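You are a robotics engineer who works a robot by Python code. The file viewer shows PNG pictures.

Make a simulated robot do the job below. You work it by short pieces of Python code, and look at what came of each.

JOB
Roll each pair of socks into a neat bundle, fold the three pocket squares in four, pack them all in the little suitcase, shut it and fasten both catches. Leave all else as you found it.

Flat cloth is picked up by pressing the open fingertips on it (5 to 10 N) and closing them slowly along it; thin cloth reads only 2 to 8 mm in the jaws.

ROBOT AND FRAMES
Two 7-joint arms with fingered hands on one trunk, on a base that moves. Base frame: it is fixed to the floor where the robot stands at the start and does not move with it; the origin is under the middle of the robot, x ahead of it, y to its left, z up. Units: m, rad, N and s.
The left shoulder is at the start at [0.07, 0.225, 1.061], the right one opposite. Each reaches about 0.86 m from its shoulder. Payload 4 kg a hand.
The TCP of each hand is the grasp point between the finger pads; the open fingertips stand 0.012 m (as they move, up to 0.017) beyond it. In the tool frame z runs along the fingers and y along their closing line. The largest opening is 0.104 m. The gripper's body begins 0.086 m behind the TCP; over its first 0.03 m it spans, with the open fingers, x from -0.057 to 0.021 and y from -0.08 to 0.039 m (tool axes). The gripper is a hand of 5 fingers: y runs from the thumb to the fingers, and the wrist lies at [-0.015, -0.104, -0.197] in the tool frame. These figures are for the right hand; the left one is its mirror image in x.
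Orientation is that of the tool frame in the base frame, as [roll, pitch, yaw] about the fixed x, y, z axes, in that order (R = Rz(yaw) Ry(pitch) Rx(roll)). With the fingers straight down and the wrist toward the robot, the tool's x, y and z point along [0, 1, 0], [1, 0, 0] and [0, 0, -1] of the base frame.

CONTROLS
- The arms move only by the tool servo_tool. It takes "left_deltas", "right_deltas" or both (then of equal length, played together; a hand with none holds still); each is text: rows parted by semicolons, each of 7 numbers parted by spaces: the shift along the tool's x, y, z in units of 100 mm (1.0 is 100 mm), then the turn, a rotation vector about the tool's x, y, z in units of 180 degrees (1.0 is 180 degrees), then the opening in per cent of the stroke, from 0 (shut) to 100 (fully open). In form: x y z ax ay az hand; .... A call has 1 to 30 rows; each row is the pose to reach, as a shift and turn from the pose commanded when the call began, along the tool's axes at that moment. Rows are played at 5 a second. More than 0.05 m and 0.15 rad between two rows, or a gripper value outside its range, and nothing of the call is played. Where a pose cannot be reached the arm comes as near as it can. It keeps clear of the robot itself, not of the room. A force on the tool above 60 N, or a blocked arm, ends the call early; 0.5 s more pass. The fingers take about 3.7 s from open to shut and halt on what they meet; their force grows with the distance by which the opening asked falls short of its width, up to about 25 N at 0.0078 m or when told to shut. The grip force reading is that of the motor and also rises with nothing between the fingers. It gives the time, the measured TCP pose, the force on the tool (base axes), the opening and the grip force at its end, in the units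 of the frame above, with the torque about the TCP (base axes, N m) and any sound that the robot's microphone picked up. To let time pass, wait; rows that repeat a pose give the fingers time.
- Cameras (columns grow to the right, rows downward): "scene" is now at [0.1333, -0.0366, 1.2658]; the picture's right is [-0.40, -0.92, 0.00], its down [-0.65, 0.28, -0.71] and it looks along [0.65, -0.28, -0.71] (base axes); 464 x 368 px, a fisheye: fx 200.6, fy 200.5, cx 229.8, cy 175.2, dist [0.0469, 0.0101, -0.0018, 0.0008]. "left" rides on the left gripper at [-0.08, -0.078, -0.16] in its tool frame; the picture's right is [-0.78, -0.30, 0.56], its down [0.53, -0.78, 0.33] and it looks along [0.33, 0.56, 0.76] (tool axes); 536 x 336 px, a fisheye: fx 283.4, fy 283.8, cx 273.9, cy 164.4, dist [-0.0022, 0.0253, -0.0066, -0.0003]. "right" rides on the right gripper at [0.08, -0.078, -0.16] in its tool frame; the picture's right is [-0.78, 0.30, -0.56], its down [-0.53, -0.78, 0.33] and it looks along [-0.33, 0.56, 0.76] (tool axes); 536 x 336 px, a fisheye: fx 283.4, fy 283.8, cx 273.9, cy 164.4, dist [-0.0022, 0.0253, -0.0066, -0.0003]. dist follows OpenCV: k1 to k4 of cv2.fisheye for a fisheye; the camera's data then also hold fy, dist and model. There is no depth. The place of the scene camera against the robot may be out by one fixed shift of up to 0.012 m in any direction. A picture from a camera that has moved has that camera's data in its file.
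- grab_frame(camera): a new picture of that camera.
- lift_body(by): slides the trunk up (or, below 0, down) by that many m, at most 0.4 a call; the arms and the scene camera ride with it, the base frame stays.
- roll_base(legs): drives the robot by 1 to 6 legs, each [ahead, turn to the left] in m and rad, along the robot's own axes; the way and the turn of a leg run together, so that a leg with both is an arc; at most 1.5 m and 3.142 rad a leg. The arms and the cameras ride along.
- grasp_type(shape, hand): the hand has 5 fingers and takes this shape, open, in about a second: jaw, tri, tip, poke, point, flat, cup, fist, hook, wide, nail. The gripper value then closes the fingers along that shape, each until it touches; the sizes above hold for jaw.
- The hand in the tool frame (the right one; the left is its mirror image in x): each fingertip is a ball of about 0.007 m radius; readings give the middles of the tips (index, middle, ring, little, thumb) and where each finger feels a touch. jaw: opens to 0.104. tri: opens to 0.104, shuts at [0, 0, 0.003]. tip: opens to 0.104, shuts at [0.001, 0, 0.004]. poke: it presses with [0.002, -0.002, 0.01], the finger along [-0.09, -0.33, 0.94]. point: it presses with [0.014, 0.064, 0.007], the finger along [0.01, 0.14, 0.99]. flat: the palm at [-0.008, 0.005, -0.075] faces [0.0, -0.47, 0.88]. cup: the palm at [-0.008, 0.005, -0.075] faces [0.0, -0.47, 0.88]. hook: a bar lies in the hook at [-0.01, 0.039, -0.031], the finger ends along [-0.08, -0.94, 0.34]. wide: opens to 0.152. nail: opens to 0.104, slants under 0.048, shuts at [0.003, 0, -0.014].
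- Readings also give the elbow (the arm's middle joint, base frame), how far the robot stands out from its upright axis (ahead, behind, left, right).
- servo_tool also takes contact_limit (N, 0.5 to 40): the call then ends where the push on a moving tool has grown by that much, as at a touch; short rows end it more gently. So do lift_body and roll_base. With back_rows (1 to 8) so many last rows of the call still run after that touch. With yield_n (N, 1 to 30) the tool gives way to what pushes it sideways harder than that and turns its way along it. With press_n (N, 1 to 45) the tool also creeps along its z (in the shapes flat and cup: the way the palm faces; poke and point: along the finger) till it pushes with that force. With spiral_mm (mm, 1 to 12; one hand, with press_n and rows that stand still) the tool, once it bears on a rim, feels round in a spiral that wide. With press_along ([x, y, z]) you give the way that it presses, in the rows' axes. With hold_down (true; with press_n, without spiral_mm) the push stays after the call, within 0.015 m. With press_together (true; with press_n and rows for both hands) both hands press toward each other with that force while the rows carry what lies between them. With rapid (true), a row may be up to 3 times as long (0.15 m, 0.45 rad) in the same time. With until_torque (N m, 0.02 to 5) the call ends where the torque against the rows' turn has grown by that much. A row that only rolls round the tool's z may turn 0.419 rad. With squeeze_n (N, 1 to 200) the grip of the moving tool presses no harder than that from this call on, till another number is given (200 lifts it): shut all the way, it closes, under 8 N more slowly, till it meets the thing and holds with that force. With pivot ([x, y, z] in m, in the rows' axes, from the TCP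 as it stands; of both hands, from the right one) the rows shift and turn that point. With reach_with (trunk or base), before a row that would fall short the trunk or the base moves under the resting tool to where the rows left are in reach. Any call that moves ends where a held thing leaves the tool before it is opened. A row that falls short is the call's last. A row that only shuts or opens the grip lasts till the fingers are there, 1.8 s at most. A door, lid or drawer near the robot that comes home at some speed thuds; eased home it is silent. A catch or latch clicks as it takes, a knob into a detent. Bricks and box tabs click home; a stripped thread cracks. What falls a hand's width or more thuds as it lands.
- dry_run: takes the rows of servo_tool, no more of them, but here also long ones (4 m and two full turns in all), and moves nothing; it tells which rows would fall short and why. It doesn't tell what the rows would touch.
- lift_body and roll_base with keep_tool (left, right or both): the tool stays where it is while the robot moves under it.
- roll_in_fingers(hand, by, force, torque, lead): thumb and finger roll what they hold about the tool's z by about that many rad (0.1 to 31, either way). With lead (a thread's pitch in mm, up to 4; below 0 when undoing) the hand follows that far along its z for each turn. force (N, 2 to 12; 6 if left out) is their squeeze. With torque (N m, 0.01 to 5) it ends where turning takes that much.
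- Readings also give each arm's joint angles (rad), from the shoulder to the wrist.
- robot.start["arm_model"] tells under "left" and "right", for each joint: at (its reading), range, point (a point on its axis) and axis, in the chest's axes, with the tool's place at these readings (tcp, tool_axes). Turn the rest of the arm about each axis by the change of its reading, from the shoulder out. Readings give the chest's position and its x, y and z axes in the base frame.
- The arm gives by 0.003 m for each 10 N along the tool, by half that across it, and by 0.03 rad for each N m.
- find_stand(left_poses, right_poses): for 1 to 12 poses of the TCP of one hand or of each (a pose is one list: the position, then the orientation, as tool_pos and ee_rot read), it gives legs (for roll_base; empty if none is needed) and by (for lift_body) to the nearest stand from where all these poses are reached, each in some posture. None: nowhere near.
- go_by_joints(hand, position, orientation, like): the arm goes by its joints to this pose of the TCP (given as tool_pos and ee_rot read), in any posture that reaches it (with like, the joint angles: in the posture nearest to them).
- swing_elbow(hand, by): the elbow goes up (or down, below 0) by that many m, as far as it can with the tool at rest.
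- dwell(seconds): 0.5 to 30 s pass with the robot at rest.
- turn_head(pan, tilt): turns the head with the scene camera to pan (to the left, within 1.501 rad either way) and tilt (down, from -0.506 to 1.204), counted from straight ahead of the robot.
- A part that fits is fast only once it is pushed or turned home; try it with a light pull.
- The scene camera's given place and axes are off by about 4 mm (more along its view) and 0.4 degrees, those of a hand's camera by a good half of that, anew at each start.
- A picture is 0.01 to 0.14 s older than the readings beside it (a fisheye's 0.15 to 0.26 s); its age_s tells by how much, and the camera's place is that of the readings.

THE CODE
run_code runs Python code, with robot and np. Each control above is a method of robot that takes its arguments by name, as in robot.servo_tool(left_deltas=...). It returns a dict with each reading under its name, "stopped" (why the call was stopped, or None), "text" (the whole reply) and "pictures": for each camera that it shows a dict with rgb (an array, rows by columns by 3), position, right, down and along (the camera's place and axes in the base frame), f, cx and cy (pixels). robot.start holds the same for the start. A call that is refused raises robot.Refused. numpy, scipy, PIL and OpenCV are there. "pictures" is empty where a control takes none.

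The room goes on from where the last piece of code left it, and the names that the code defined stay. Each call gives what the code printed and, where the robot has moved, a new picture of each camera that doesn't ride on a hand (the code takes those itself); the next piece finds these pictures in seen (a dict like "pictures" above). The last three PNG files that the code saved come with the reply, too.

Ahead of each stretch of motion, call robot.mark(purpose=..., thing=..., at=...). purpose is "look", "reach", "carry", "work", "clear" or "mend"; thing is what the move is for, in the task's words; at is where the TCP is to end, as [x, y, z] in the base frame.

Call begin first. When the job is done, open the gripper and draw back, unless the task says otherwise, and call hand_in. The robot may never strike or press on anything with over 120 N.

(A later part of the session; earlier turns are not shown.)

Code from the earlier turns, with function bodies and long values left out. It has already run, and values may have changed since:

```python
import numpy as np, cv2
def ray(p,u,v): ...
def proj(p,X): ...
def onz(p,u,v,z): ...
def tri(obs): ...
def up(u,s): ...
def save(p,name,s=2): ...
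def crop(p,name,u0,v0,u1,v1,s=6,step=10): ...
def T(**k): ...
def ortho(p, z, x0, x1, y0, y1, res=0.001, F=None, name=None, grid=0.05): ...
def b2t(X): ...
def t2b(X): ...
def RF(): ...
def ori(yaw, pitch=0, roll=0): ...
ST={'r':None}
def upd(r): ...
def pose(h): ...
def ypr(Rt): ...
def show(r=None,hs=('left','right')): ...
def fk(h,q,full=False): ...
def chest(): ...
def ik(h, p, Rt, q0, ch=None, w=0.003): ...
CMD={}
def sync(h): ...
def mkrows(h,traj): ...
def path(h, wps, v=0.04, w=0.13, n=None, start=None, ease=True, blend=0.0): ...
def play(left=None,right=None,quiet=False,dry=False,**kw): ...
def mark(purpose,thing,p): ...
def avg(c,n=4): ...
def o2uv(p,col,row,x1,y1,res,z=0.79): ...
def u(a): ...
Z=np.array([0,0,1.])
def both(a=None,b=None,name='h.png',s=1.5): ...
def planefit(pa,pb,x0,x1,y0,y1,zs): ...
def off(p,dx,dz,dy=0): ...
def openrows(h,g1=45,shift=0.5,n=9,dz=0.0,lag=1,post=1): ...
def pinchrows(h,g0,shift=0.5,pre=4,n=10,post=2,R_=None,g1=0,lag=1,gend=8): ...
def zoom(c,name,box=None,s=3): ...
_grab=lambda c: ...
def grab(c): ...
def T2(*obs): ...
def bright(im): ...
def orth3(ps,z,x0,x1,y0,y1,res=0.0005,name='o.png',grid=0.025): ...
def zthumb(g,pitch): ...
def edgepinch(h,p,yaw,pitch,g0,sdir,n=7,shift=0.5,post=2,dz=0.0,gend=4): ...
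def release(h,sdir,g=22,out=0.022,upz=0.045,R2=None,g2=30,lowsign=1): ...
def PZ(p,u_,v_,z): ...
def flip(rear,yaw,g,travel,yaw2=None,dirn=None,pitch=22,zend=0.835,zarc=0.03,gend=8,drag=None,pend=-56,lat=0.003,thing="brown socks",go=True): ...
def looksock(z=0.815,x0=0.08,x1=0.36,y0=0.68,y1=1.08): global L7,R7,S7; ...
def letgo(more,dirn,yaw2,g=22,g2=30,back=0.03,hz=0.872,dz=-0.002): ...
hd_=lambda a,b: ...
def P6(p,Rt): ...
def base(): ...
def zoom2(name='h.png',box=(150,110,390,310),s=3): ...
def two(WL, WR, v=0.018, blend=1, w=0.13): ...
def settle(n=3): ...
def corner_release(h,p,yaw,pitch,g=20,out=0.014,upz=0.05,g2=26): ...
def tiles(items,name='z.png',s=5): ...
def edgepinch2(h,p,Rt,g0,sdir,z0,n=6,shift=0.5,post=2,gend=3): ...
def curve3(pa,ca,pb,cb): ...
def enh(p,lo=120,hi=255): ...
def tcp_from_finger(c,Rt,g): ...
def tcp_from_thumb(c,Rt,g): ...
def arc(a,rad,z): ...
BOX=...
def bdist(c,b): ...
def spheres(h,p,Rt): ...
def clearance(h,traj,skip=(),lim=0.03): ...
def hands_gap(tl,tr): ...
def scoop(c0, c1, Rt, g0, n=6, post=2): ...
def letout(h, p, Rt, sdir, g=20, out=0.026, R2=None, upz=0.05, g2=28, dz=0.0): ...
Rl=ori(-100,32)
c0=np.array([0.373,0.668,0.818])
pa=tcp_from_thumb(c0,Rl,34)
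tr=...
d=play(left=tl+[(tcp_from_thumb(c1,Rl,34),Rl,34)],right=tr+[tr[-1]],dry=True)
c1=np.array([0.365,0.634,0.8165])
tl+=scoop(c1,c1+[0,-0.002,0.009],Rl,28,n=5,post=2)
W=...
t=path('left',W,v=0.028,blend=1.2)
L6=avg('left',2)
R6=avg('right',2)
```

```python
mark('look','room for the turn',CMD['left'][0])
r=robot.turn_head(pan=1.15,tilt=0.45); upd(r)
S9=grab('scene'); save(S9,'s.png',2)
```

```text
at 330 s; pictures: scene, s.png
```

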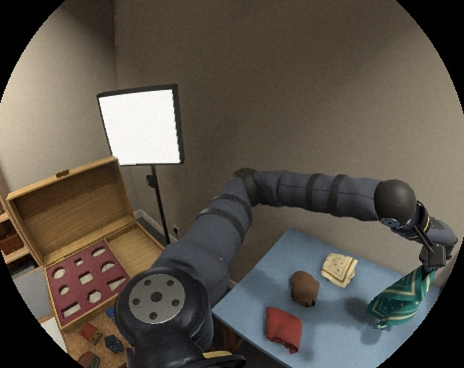

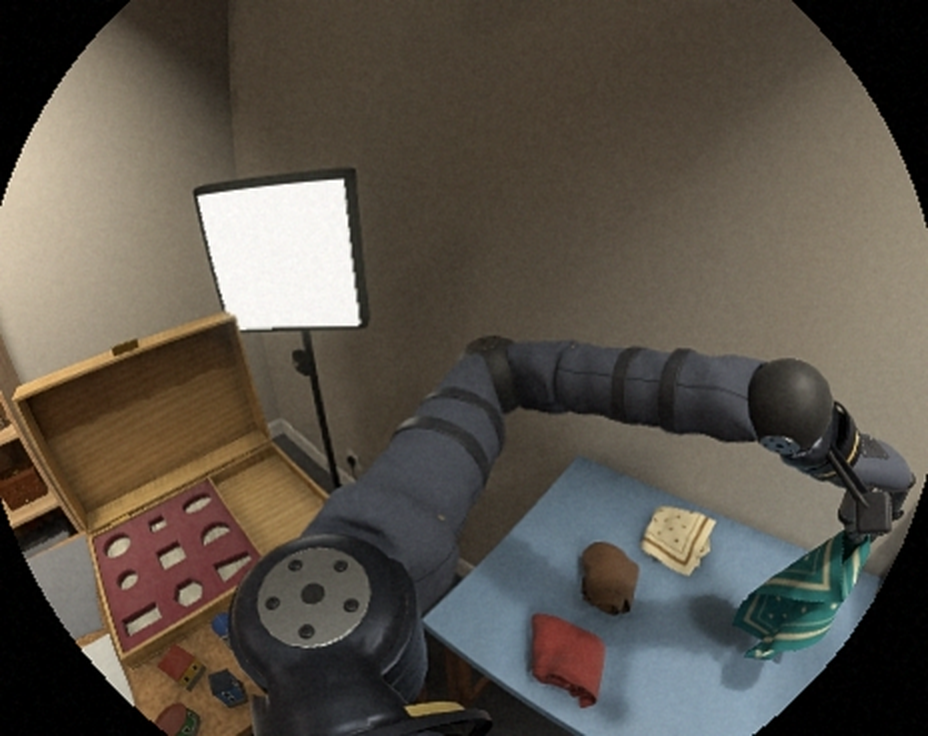

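```python
for z in (0.75,0.85):
    print(z); PZ(S9,44,266,z); PZ(S9,135,222,z); PZ(S9,62,332,z)
for z in (1.0,1.1):
    print(z); PZ(S9,8,196,z); PZ(S9,117,157,z)
print(base())
```

```text
0.75
[-0.4208  1.7338  0.75  ]
[0.0814 1.7169 0.75  ]
[-0.4206  1.3631  0.75  ]
0.85
[-0.3824  1.5953  0.85  ]
[0.0405 1.5811 0.85  ]
[-0.3823  1.2831  0.85  ]
1.0
[-0.4919  2.0773  1.    ]
[0.178  2.0583 1.    ]
1.1
[-0.41   1.759  1.1  ]
[0.0853 1.745  1.1   ]
[-0.3029  0.8061 -0.451 ]
at 330 s; pictures: none, as the robot has not moved
```

```python
r=robot.turn_head(pan=0.0,tilt=0.7); upd(r)
S9=avg('scene',4); R6=avg('right',4); L6=avg('left',4)
crop(S9,'c.png',150,110,250,240,s=7,step=10); crop(R6,'a.png',200,0,370,185,s=5,step=10); crop(L6,'b.png',250,185,430,336,s=5,step=10)
```

```text
at 333 s; pictures: scene, c.png, a.png, b.png
```

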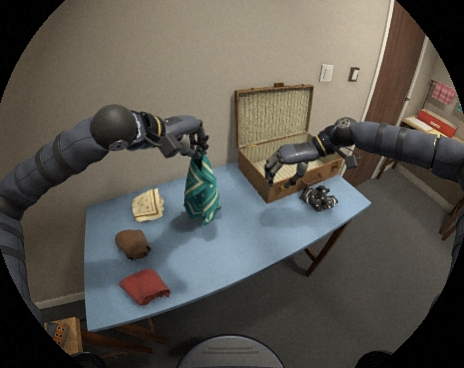

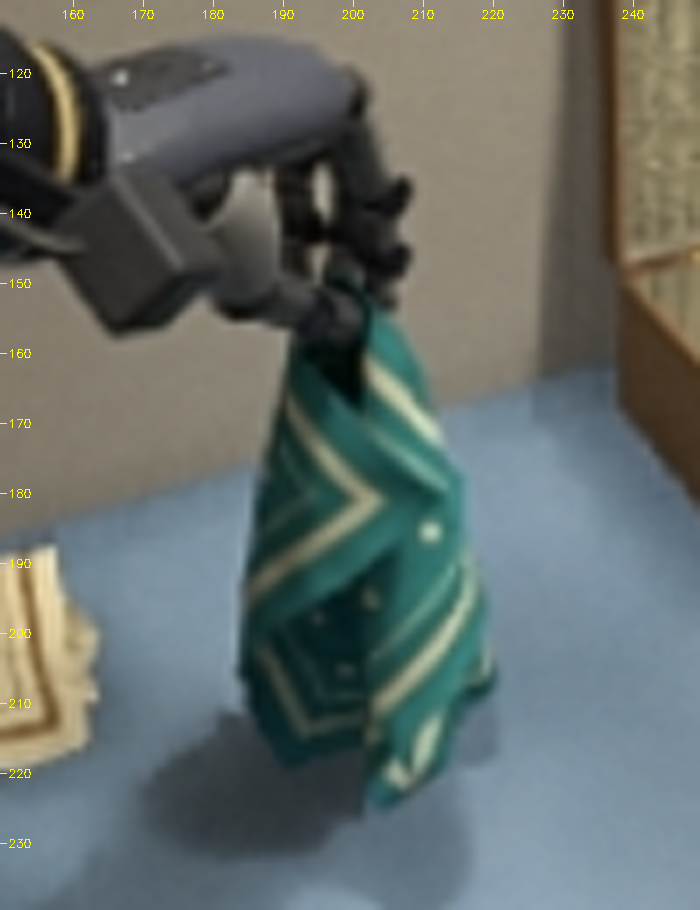

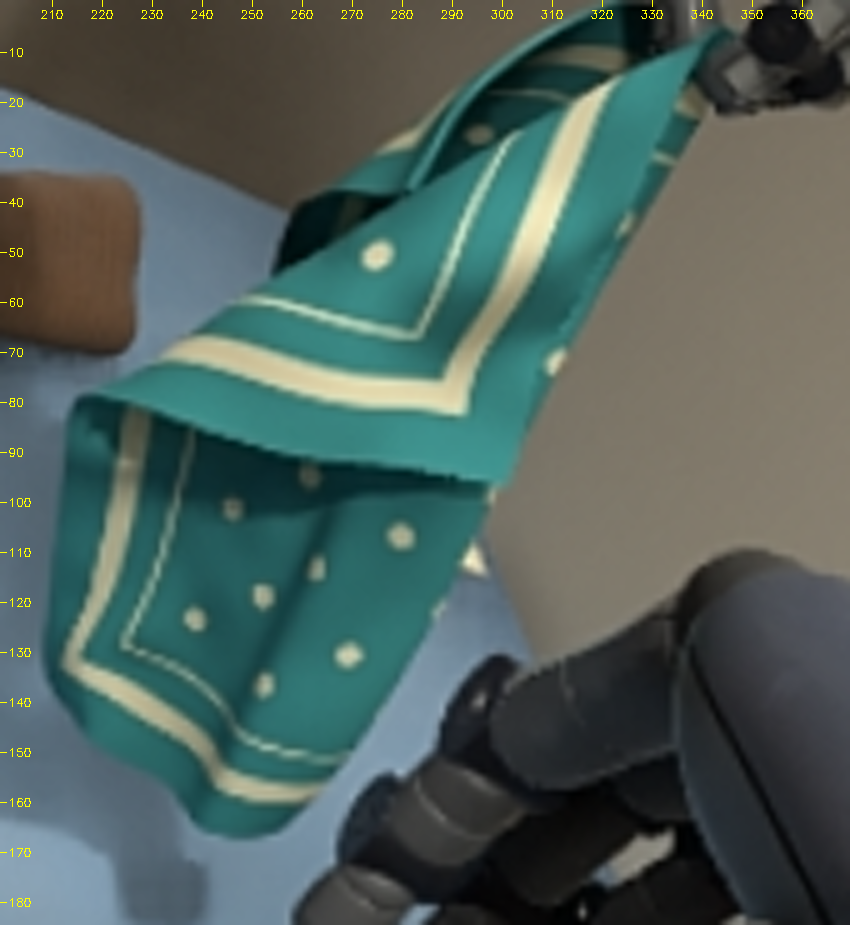

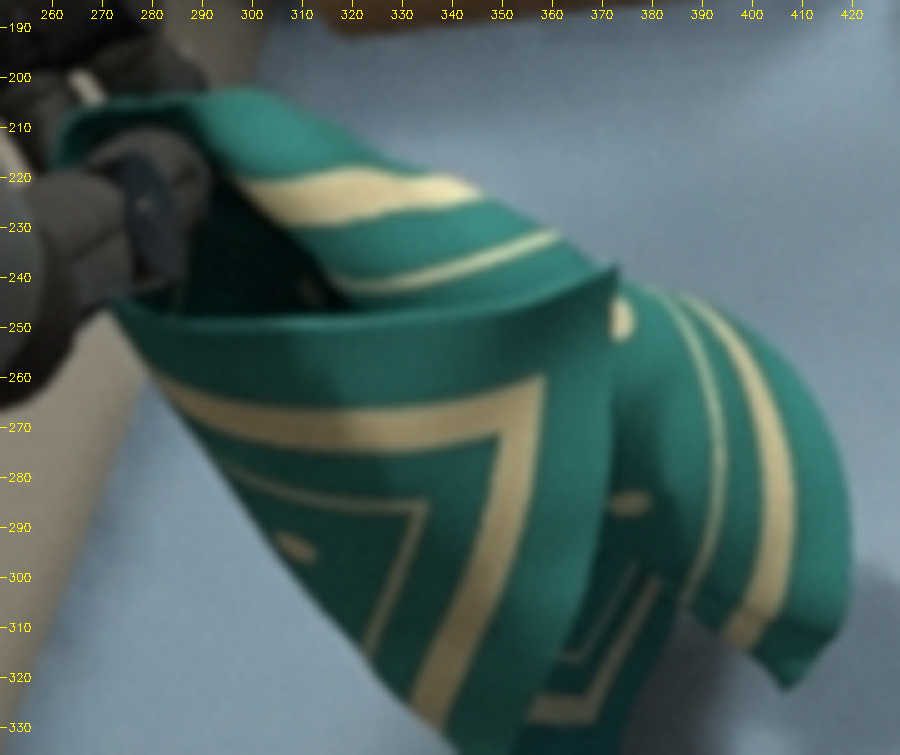

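```python
print('Ka'); sa=T2((L6,358.5,260),(S9,204.5,180.5)); ta=T2((L6,373,238),(R6,281,37.5)); print(proj(S9,t2b(ta)),proj(R6,t2b(sa)))
T2((L6,335,285),(S9,195.5,181))
c=curve3(S9,[(191,167),(196,173.5),(200,177.5)],L6,[(281,261),(290,266),(305,270),(325,271),(345,268),(355,265)])
c=curve3(S9,[(198,185),(192,189),(186,193.5)],L6,[(355,265),(352,280),(347,298),(341,315),(335,330)])
print('Kb'); T2((R6,275,50.5),(L6,373.5,248),(S9,211,185.5))
c=curve3(L6,[(300,224),(320,224),(343,222)],R6,[(320,17),(313,32),(303,52),(293,70),(290,79)])
c=curve3(L6,[(390,246),(400,262),(405,285)],R6,[(290,79),(270,77),(250,72),(235,69)])
for z in (0.96,0.98,1.0): PZ(R6,301,96,z)
```

```text
Ka
[0.1828 0.6465 1.0353] [0.0003 0.0003]
[0.1757 0.6279 1.0314] [0.0008 0.0008]
[212.59831647 181.336906  ] [284.04133762  28.4122124 ]
[0.2058 0.6635 1.0218] [0.0001 0.0001]
[0.171  0.6766 1.0956] 0.0
[0.1734 0.667  1.0721] 0.0
[0.1703 0.6597 1.0598] 0.0
[0.1956 0.6608 1.0155] 0.0
[0.2068 0.6757 0.9977] 0.0
[0.2239 0.6912 0.9719] 0.0
Kb
[0.1825 0.6297 1.0136] [0.0008 0.0019 0.0013]
[0.207  0.6396 1.0742] 0.0047
[0.2    0.6337 1.0686] 0.0
[0.199  0.6187 1.0435] 0.0
[0.1813 0.6146 0.9867] 0.0001
[0.1731 0.6262 0.977 ] 0.0
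[0.1696 0.6435 0.9634] 0.0
[0.2808 0.6456 0.96  ]
[0.2476 0.6146 0.98  ]
[0.2144 0.5835 1.    ]
at 333 s; pictures: none, as the robot has not moved
```

```python
Rr=ori(-5,0,88)
tr=path('right',[(np.array([0.172,0.53,1.012]),Rr,34)],v=0.03,w=0.125)
tl=path('left',[(np.array([0.22,0.64,1.11]),ori(-115,20),0)],n=len(tr)-3); tl+=[tl[-1]]*3
clearance('left',tl); clearance('right',tr); hands_gap(tl,tr); print(len(tr))
d=play(left=tl+[tl[-1]],right=tr+[(np.array([0.185,0.625,1.012]),Rr,34)],dry=True); print(d['text'][:300])
if 'every row is in reach' in d['text']:
    mark('reach','green pocket square, corner',(0.185,0.625,1.012))
    r=play(left=tl,right=tr)
    settle()
    S9=avg('scene',3); R6=avg('right',3); L6=avg('left',3)
    crop(S9,'c.png',150,110,250,240,s=7,step=10); crop(R6,'a.png',120,40,360,300,s=4,step=10); crop(L6,'b.png',250,150,450,336,s=5,step=10)
```

```text
left clear {}
right clear {}
gap (np.float64(0.095), 'tcp', 'tcp', 14)
15
every row is in reach
left fingertips at the last pose, as now bent (base frame): [[0.716, 0.351, 1.11], [0.729, 0.341, 1.111], [0.744, 0.33, 1.111], [0.755, 0.322, 1.124], [0.729, 0.356, 1.108]]
right fingertips at the last pose, as now bent (base frame): [[0.713, 0.344, 1.018], [0.714, 0.344, 1.001], [0.712, 0.339, 0.984], [0.707, 0.328, 0.97], [0.672, 0.363, 1.011]]
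every row is in reach
left fingertips at the last pose, as now bent (base frame): [[0.716, 0.351, 1.11], [0.729, 0.341, 1.111], [0.744, 0.33, 1.111], [0.755, 0.322, 1.124], [0.729, 0.356, 1.108]]
right fingertips at the last pose, as now bent (base frame): [[0.713, 0.344, 1.018], [0.714, 0.344, 1.00
left t=336.2 [0.2176 0.6387 1.1104] [-115.2   20.     0.4] F [-0.7 -1.9  0.7] w 0.0057 gf 11.5 elb [0.18 1.04 1.13]
right t=336.2 [0.1738 0.5287 1.0109] [-5.1 -0.3 88.1] F [ 1.7 -4.1  4.1] w 0.0355 gf 0.1 elb [-0.22  0.27  1.13]
at 337 s; pictures: scene, c.png, a.png, b.png
```

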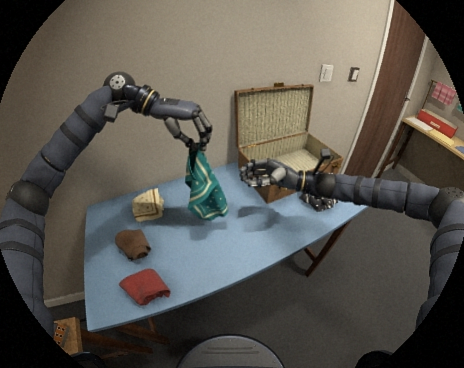

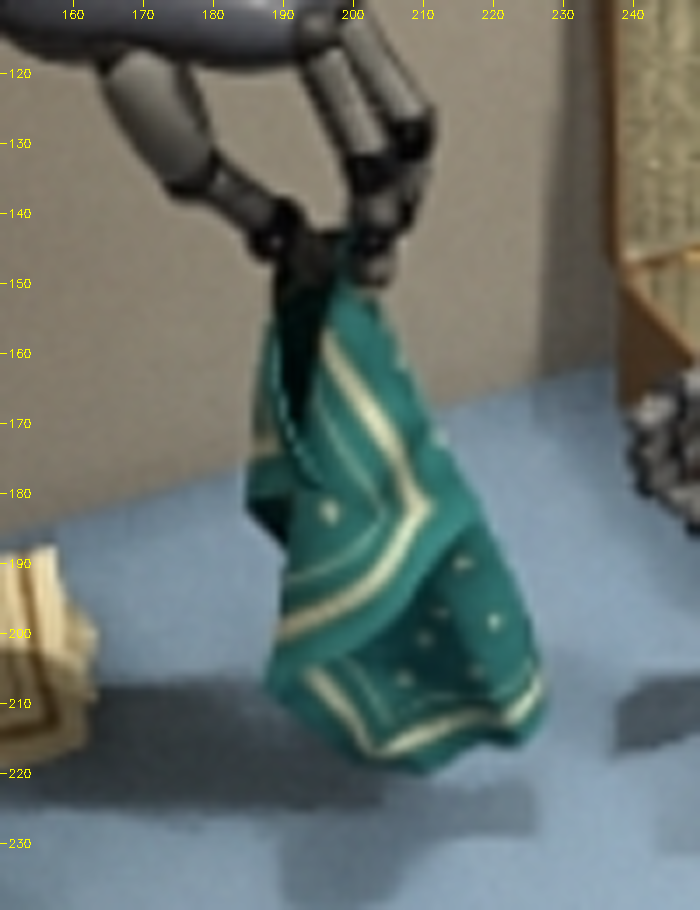

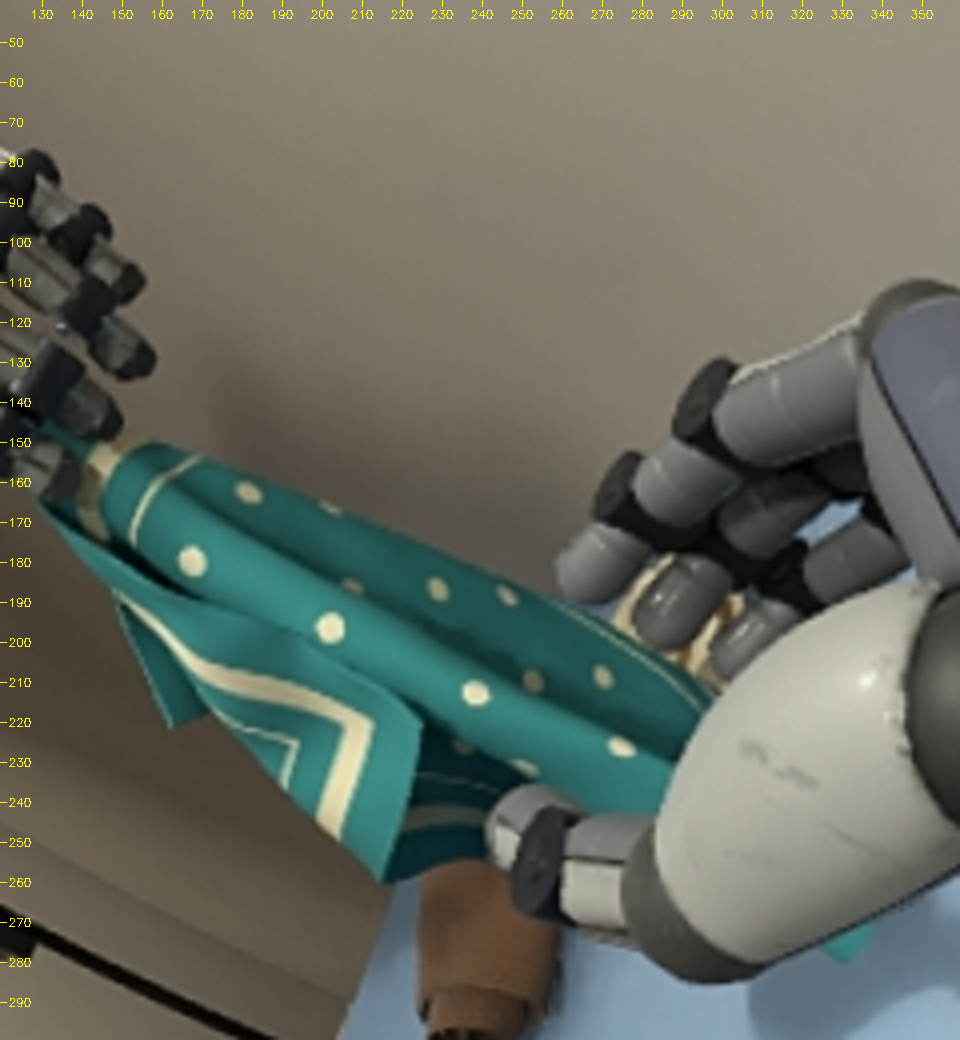

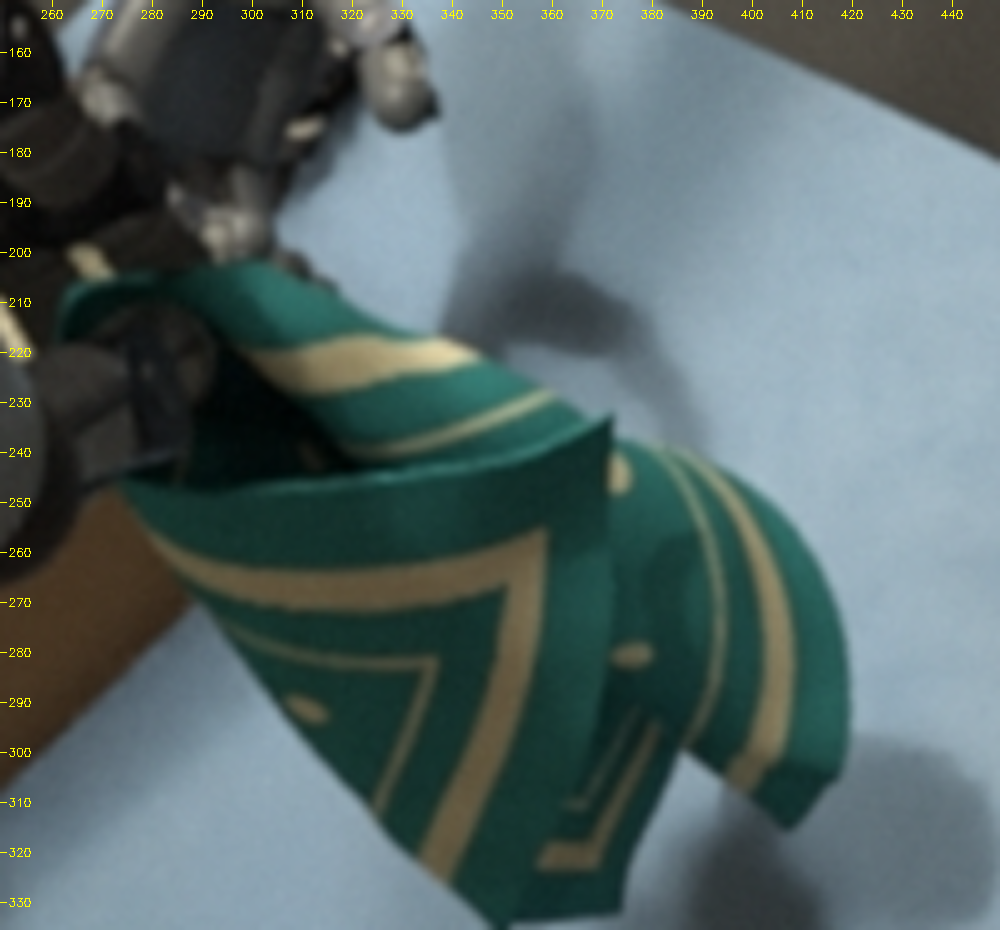

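```python
tp=T2((R6,225,220.5),(S9,218,183.5)); s1=T2((R6,212.5,220),(S9,211.5,182)); s2=T2((R6,193.5,225.5),(S9,204.5,183))
up_=curve3(S9,[(197,158),(201,166),(206,174)],R6,[(149,188),(160,198),(172,207),(190,213),(208,220)])
lo_=curve3(S9,[(207,188),(202,194),(196,197.5),(190,200)],R6,[(209,221),(207,232),(203,243),(201,250)])
print('body'); T2((R6,238.3,212.7),(S9,220,198)); T2((R6,202,196),(S9,212.5,172)); T2((R6,251,231),(S9,215.7,190))
```

```text
[0.1921 0.6084 1.0069] [0.0031 0.0031]
[0.1947 0.6247 1.0143] [0.0014 0.0014]
[0.1879 0.6456 1.0243] [0.0012 0.0012]
[0.2039 0.6526 1.0862] 0.0039
[0.1966 0.6469 1.0706] 0.0
[0.1933 0.6375 1.045 ] 0.0
[0.1813 0.6423 1.0098] 0.0
[0.1734 0.6593 1.0031] 0.0002
[0.1772 0.6753 0.9964] 0.002
[0.1817 0.6909 0.9907] 0.0027
body
[0.1905 0.6091 0.9836] [0.0241 0.0241]
[0.2065 0.6158 1.0361] [0.0018 0.0018]
[0.1998 0.613  0.9761] [0.0015 0.0015]
at 337 s; pictures: none, as the robot has not moved
```

```python
ka=T2((R6,162,221),(L6,372,233),(S9,196,179.5))
print('upper edge'); c=curve3(S9,[(189,157),(189.5,165),(191.5,172),(194,177)],L6,[(274,245),(295,247),(325,245),(350,241),(372,233)])
print('dot Kb'); T2((L6,373.5,244),(S9,196.7,182.5))
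print('low'); T2((S9,203,217.5),(L6,368,323)); 
PZ(R6,330,280,0.84)
save(R6,'a.png',2)
```

```text
[0.1818 0.6662 1.0515] [0.002  0.0017 0.0034]
upper edge
[0.2128 0.6691 1.0934] 0.0
[0.1996 0.6734 1.0804] 0.0
[0.1874 0.6737 1.0685] 0.0
[0.1828 0.6696 1.0567] 0.0014
dot Kb
[0.187  0.6635 1.0344] [0.0022 0.0022]
low
[0.2672 0.6286 0.8061] [0.0195 0.0195]
[0.1996 0.6269 0.84  ]
at 337 s; pictures: a.png
```

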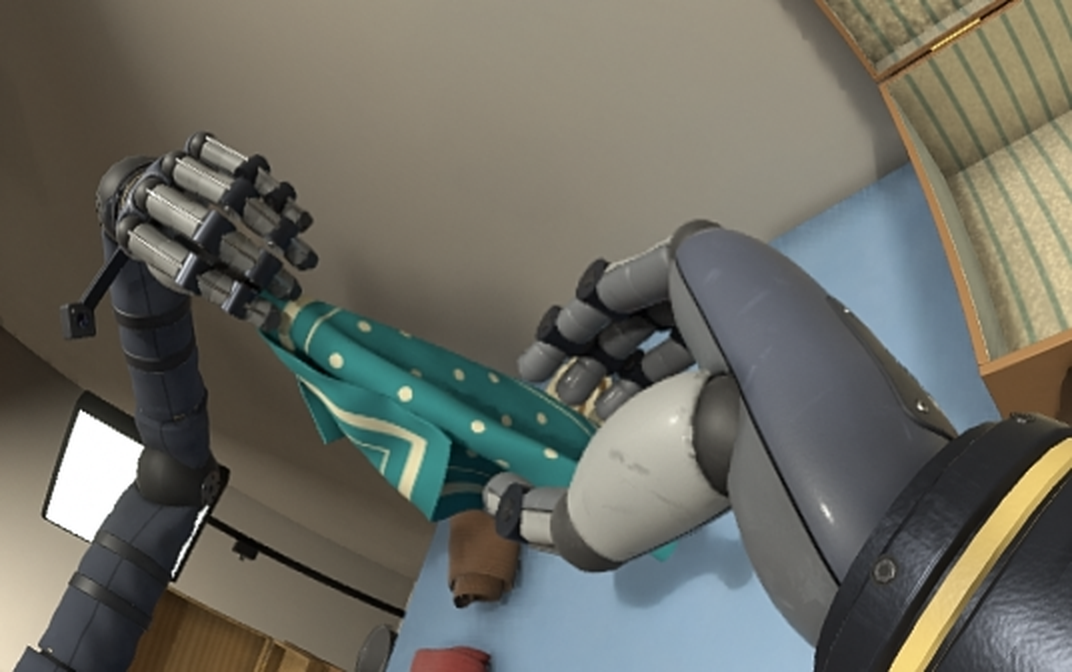

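```python
Ra_=R6
Rr=ori(-14,0,90)
pa=tcp_from_finger((0.197,0.582,1.012),Rr,30)
r=play(right=path('right',[(pa,Rr,30)],v=0.015))
R6=avg('right',3); S9=avg('scene',3)
crop(R6,'a.png',170,130,330,290,s=6,step=10); crop(S9,'c.png',180,140,250,225,s=10,step=10)
```

```text
right t=338.2 [0.1756 0.582  1.0119] [-14.   -0.1  89.8] F [ 1.6 -4.9  3.1] w 0.0312 gf 0.0 elb [-0.24  0.27  1.07]
at 338 s; pictures: scene, a.png, c.png
```

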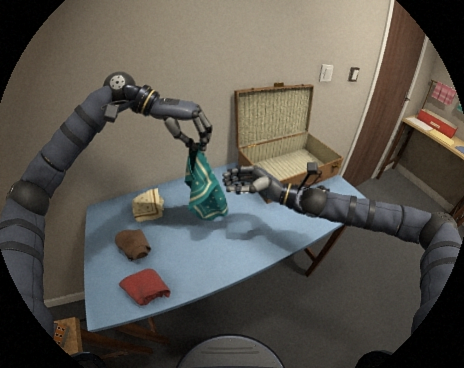

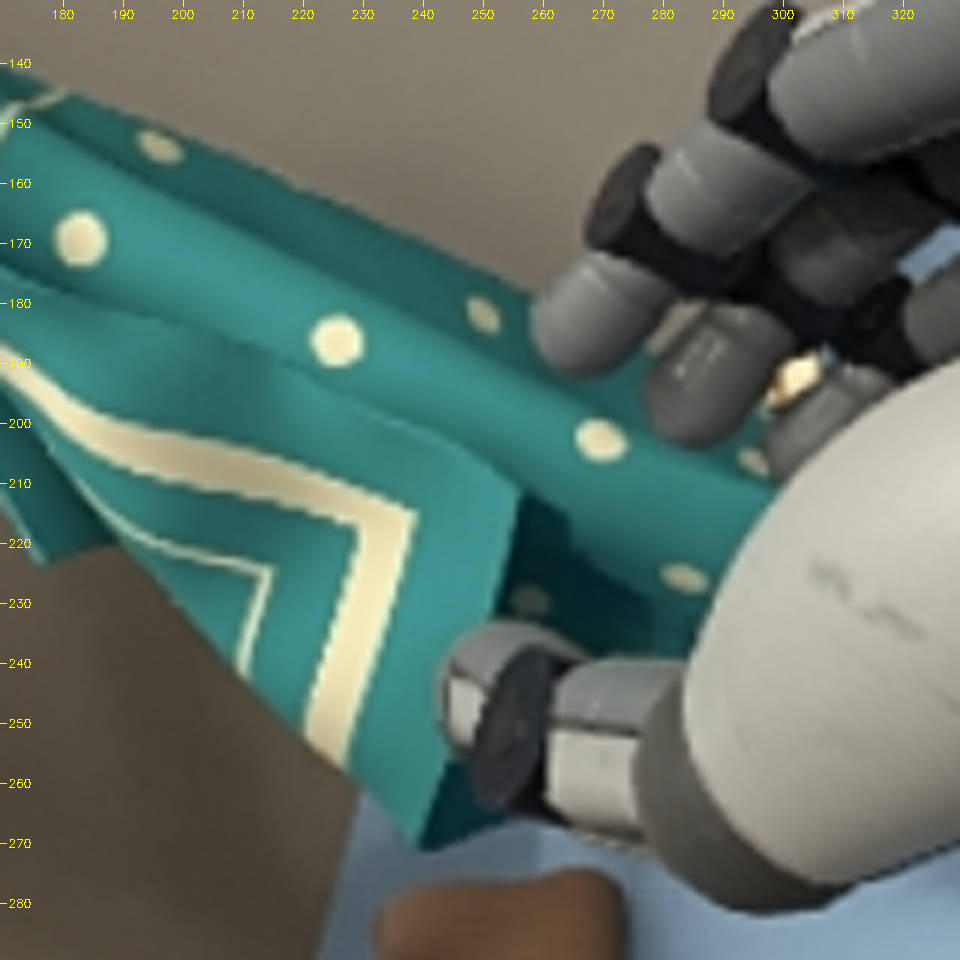

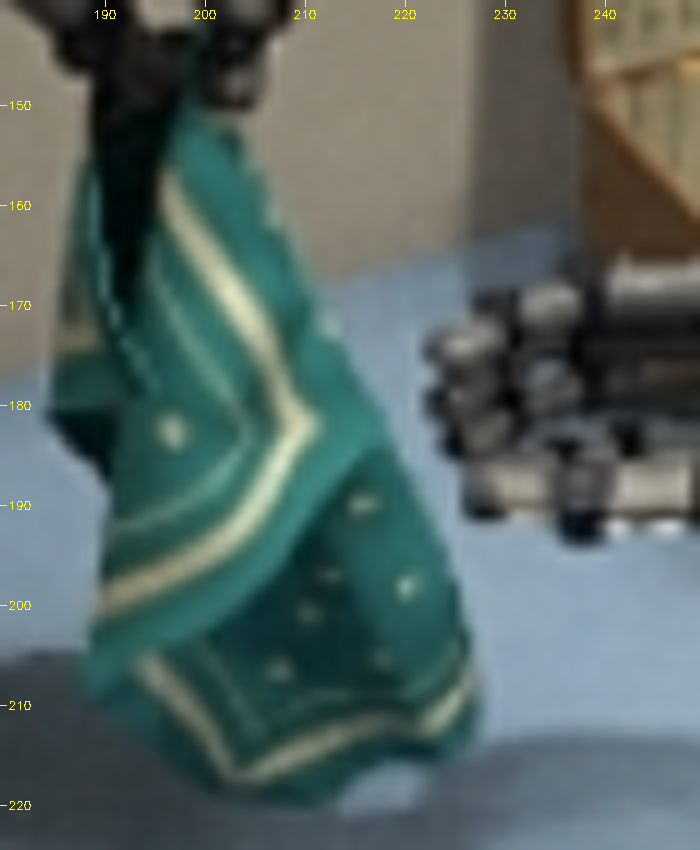

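```python
print('tip'); T2((Ra_,225,220.5),(R6,256,211.5)); T2((Ra_,225,220.5),(R6,256,211.5),(S9,217.5,184))
print('sc'); T2((Ra_,212.5,220),(R6,238.7,215)); T2((Ra_,193.5,225.5),(R6,214.5,224.5))
print('dots'); T2((Ra_,202,196),(R6,225.7,186.3)); T2((Ra_,238.3,212.7),(R6,269.6,203)); T2((Ra_,251,231),(R6,283.5,225.8)); T2((Ra_,167.5,179.8),(R6,183,169.3))
p_,R_=pose('right'); print([np.round(p_+R_.apply(f),4) for f in ST['r']['right_fingertips']])
for f in ST['r']['right_fingertips']: print(np.round(proj(R6,t2b(p_+R_.apply(f))),1))
```

```text
tip
[0.1908 0.6009 1.0122] [0.0002 0.0002]
[0.194  0.609  1.0068] [0.0021 0.0034 0.0052]
sc
[0.1929 0.6185 1.0175] [0.0001 0.0001]
[0.1854 0.637  1.0278] [0.0003 0.0003]
dots
[0.2054 0.6114 1.0385] [0. 0.]
[0.2038 0.5987 1.0033] [0.0001 0.0001]
[0.1986 0.6081 0.9799] [0.0002 0.0002]
[0.2061 0.6227 1.0734] [0.0002 0.0002]
[array([0.1991, 0.5803, 1.0181]), array([0.1991, 0.5802, 1.0009]), array([0.1991, 0.5759, 0.9838]), array([0.1978, 0.5645, 0.969 ]), array([0.153 , 0.591 , 1.0126])]
[268.1 187.4]
[286.2 199. ]
[306.7 207.4]
[330.7 211.4]
[253.4 249.9]
at 338 s; pictures: none, as the robot has not moved
```

```python
Rr=ori(-20,0,90)
def idx(c,g=30,Rt=None): return tcp_from_finger(np.array(c)-0.006*Z,Rt or Rr,g)
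W=[(idx((0.188,0.594,0.995)),Rr,30),(idx((0.191,0.615,0.991)),Rr,30),(idx((0.204,0.623,0.995)),Rr,30),(idx((0.205,0.626,1.019)),Rr,30)]
r=play(right=path('right',W,v=0.009,blend=0.6))
R6=avg('right',2); S9=avg('scene',2)
crop(R6,'a.png',170,130,330,290,s=6,step=10); crop(S9,'c.png',180,140,250,225,s=10,step=10)
```

```text
right t=340.9 [0.184  0.6288 1.0131] [-19.8  -0.   90.1] F [ 2.5 -4.5  4. ] w 0.0312 gf 0.0 elb [-0.24  0.32  0.95]
at 341 s; pictures: scene, a.png, c.png
```

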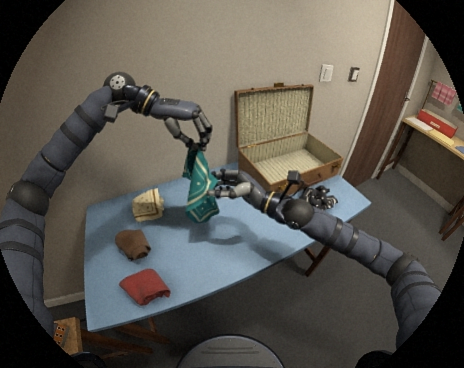

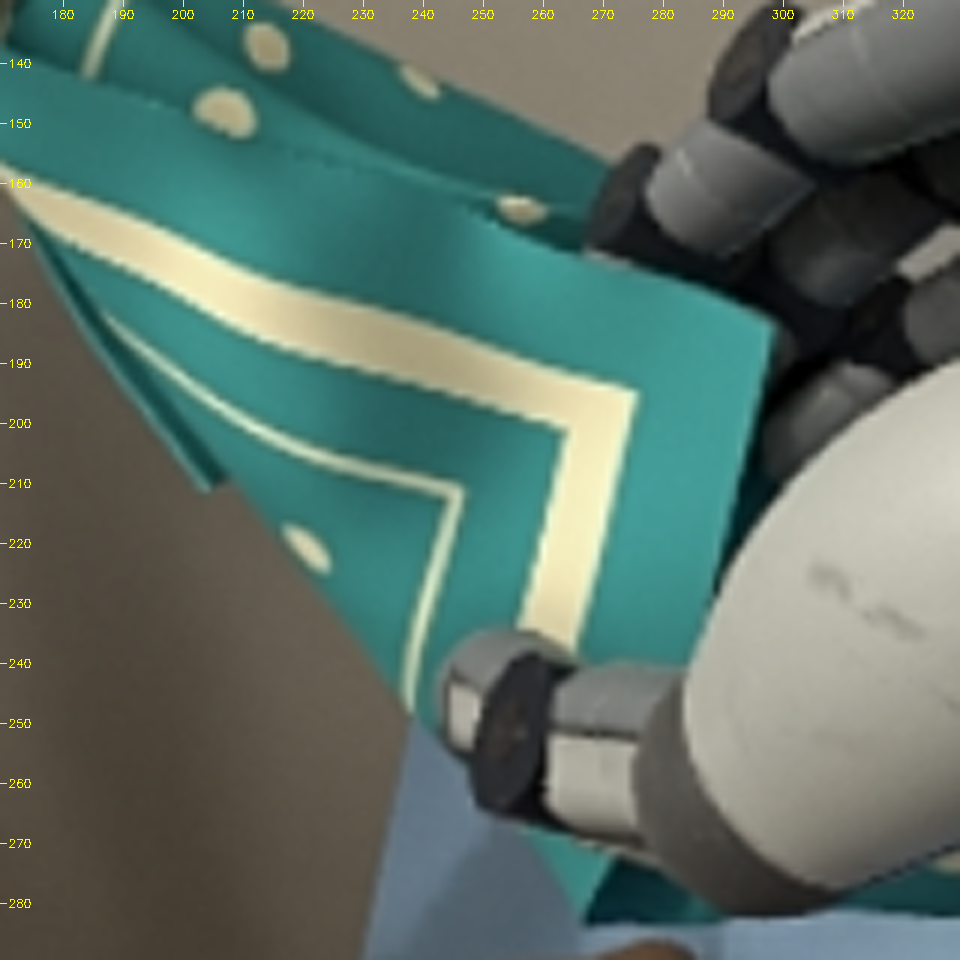

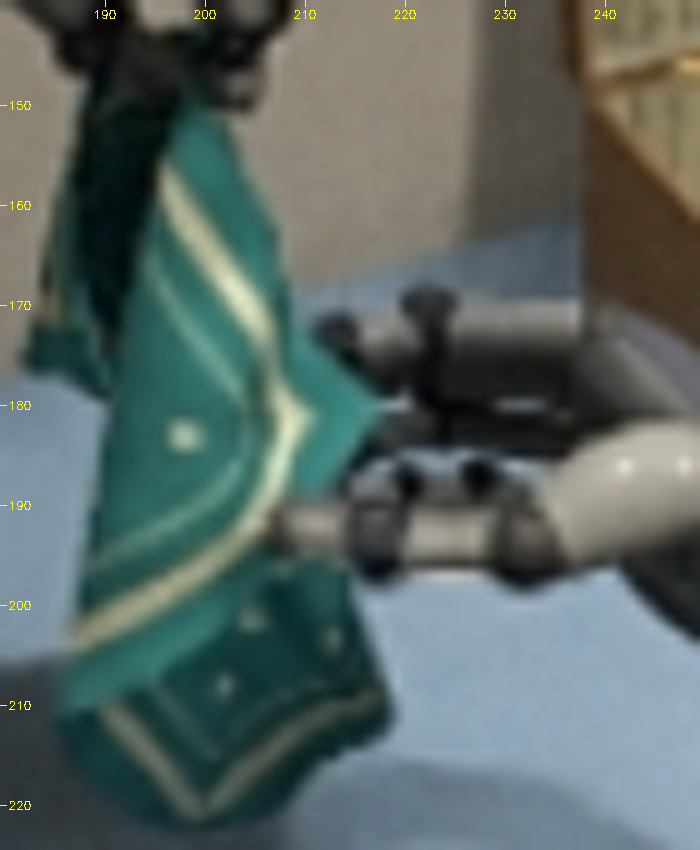

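```python
cf=np.array([0.205,0.624,1.015])
t=[]
for k,g in enumerate((24,18,12,6,0,0,0)):
    gs=min(30,g+4) if g>0 else (4 if k==4 else 1)
    t.append((tcp_from_finger(cf+np.array([-0.004,0,0])*min(1,(k+1)/5),Rr,gs),Rr,g))
r=play(right=t,squeeze_n=14)
R6=avg('right',1)
pl,Rl=CMD['left']
tl=[(pl,Rl,8),(pl,Rl,16),(pl+[0,0.002,0.003],Rl,24)]
tl+=path('left',[(pl+[0.004,0.025,0.04],Rl,32),(np.array([0.19,0.76,1.13]),ori(-70,15,-20),34),(np.array([0.15,0.76,1.03]),ori(-30,8,-55),34)],start=tl[-1],v=0.03,blend=1)
tr=[t[-1]]*5+path('right',[(np.array([0.17,0.59,1.06]),ori(-8,5,65),0),(np.array([0.15,0.56,1.165]),ori(25,20,10),0)],n=len(tl)-5,blend=1)
hands_gap(tl,tr); print(len(tl))
d=play(left=tl,right=tr,dry=True); print(d['text'][:300])
crop(R6,'a.png',170,130,330,290,s=4,step=10)
```

```text
right t=344.1 [0.1941 0.6213 1.0148] [-20.   -0.   90.1] F [ 1.1 -4.3  3.9] w 0.0 gf 11.3 elb [-0.24  0.31  0.97]
gap (np.float64(0.04), 'tcp', 'tcp', 0)
18
every row is in reach
left fingertips at the last pose, as now bent (base frame): [[0.704, 0.479, 1.034], [0.712, 0.486, 1.022], [0.72, 0.494, 1.008], [0.736, 0.504, 1.004], [0.7, 0.492, 1.03]]
right fingertips at the last pose, as now bent (base frame): [[0.642, 0.309, 1.163], [0.64, 0.291, 1.16], [0.64, 0.273, 1.16], [0.64, 0.257, 1.17], [0.63, 0.302, 1.159]]
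every row is in reach
left fingertips at the last pose, as now bent (base frame): [[0.704, 0.479, 1.034], [0.712, 0.486, 1.022], [0.72, 0.494, 1.008], [0.736, 0.504, 1.004], [0.7, 0.492, 1.03]]
right fingertips at the last pose, as now bent (base frame): [[0.642, 0.309, 1.163], [0.64, 0.291, 1.16],
at 344 s; pictures: scene, a.png
```

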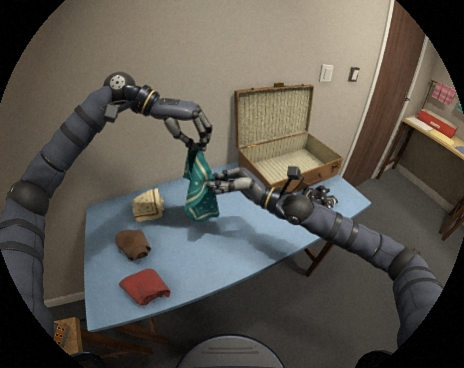

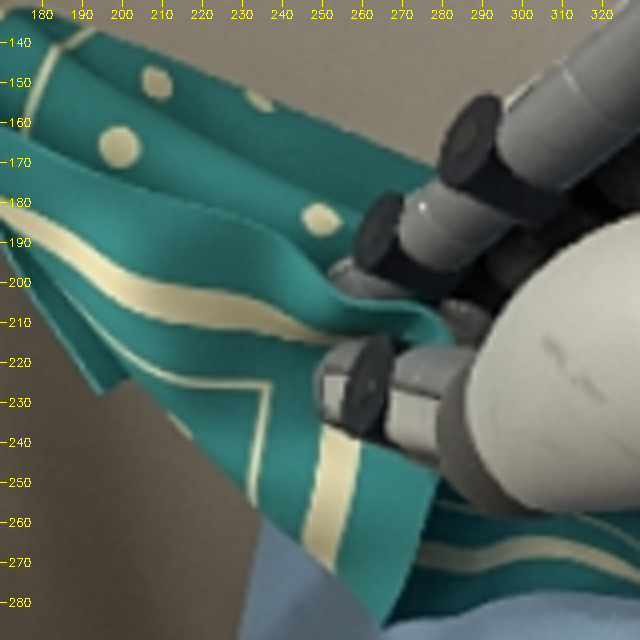

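```python
mark('carry','green pocket square',tr[-1][0])
r=play(left=tl,right=tr)
settle()
S9=avg('scene',3); R6=avg('right',2); L6=avg('left',2); both(L6,R6)
crop(S9,'c.png',180,100,280,240,s=7,step=10)
```

```text
left t=348.8 [0.149  0.7592 1.03  ] [-30.2   8.4 -54.8] F [-1.2 -2.4  2.8] w 0.0333 gf 0.0 elb [0.04 1.26 1.13]
right t=348.8 [0.1528 0.5582 1.1648] [25.1 20.  10.1] F [-0.3 -1.  -0.9] w 0.0 gf 14.1 elb [-0.27  0.38  1.4 ]
at 350 s; pictures: scene, h.png, c.png
```

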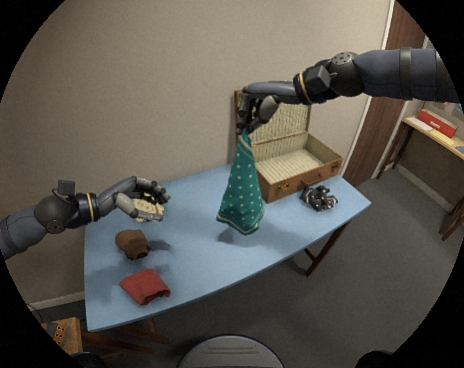

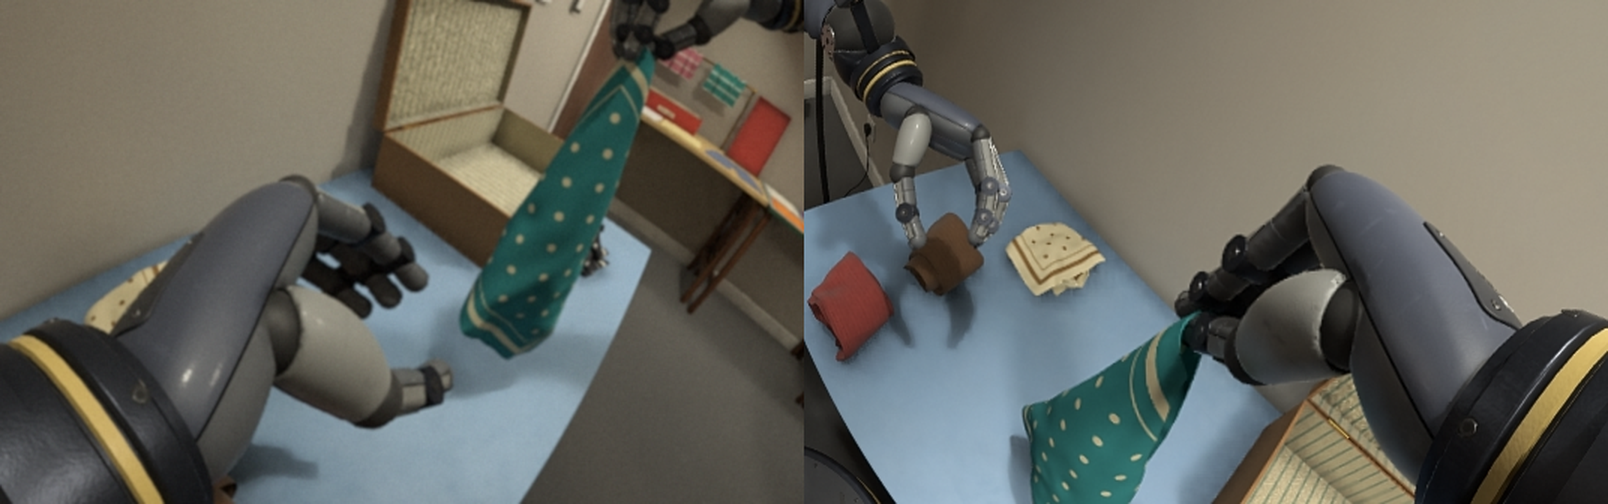

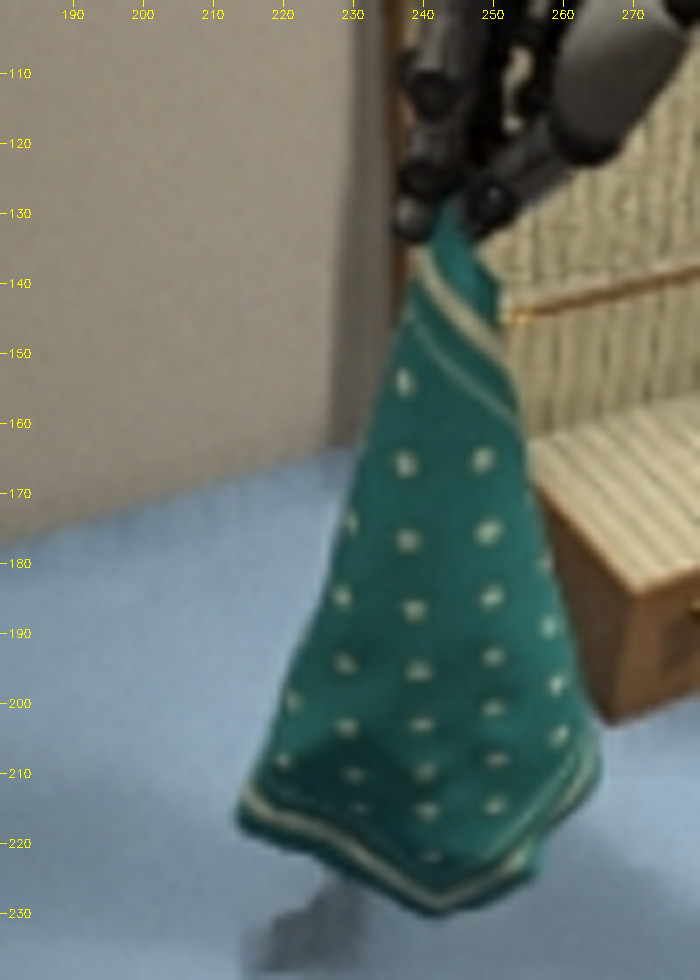

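```python
tr=path('right',[(np.array([0.14,0.585,1.165]),ori(75,15,5),0),(np.array([0.12,0.61,1.165]),ori(128,8,0),0)],v=0.03,w=0.135)
tl=path('left',[(np.array([0.08,0.76,0.98]),ori(-35,5,-70),34)],n=len(tr))
hands_gap(tl,tr); clearance('left',tl); clearance('right',tr)
d=play(left=tl,right=tr,dry=True); print(d['text'][:400])
if 'every row is in reach' in d['text']:
    r=play(left=tl,right=tr)
    settle()
    S9=avg('scene',3); R6=avg('right',2); L6=avg('left',2); both(L6,R6)
    crop(S9,'c.png',170,110,280,260,s=7,step=10)
```

```text
gap (np.float64(0.178), 'tcp', 'tcp', 7)
left clear {}
right clear {}
every row is in reach
left fingertips at the last pose, as now bent (base frame): [[0.647, 0.491, 0.986], [0.653, 0.493, 0.97], [0.662, 0.497, 0.956], [0.677, 0.504, 0.946], [0.622, 0.533, 0.977]]
right fingertips at the last pose, as now bent (base frame): [[0.616, 0.36, 1.161], [0.635, 0.361, 1.161], [0.652, 0.366, 1.165], [0.666, 0.37, 1.177], [0.626, 0.353, 1.161]]
every row is in reach
left fingertips at the last pose, as now bent (base frame): [[0.647, 0.491, 0.986], [0.653, 0.493, 0.97], [0.662, 0.497, 0.956], [0.677, 0.504, 0.946], [0.622, 0.533, 0.977]]
right fingertips at the last pose, as now bent (base frame): [[0.616, 0.36, 1.161], [0.635, 0.361, 1.161], [0.652, 0.366, 1.165], [0.666, 0.37, 1.177], [0.626, 0.353, 1.161]]
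left t=356.5 [0.0795 0.759  0.9797] [-35.1   5.4 -69.7] F [-0.9 -0.   1. ] w 0.0333 gf 0.0 elb [0.02 1.27 1.1 ]
right t=356.5 [0.1227 0.6083 1.1649] [128.2   8.4   0.2] F [ 0.8 -0.2  0.2] w 0.0 gf 14.0 elb [-0.08  0.44  1.3 ]
at 358 s; pictures: scene, h.png, c.png
```

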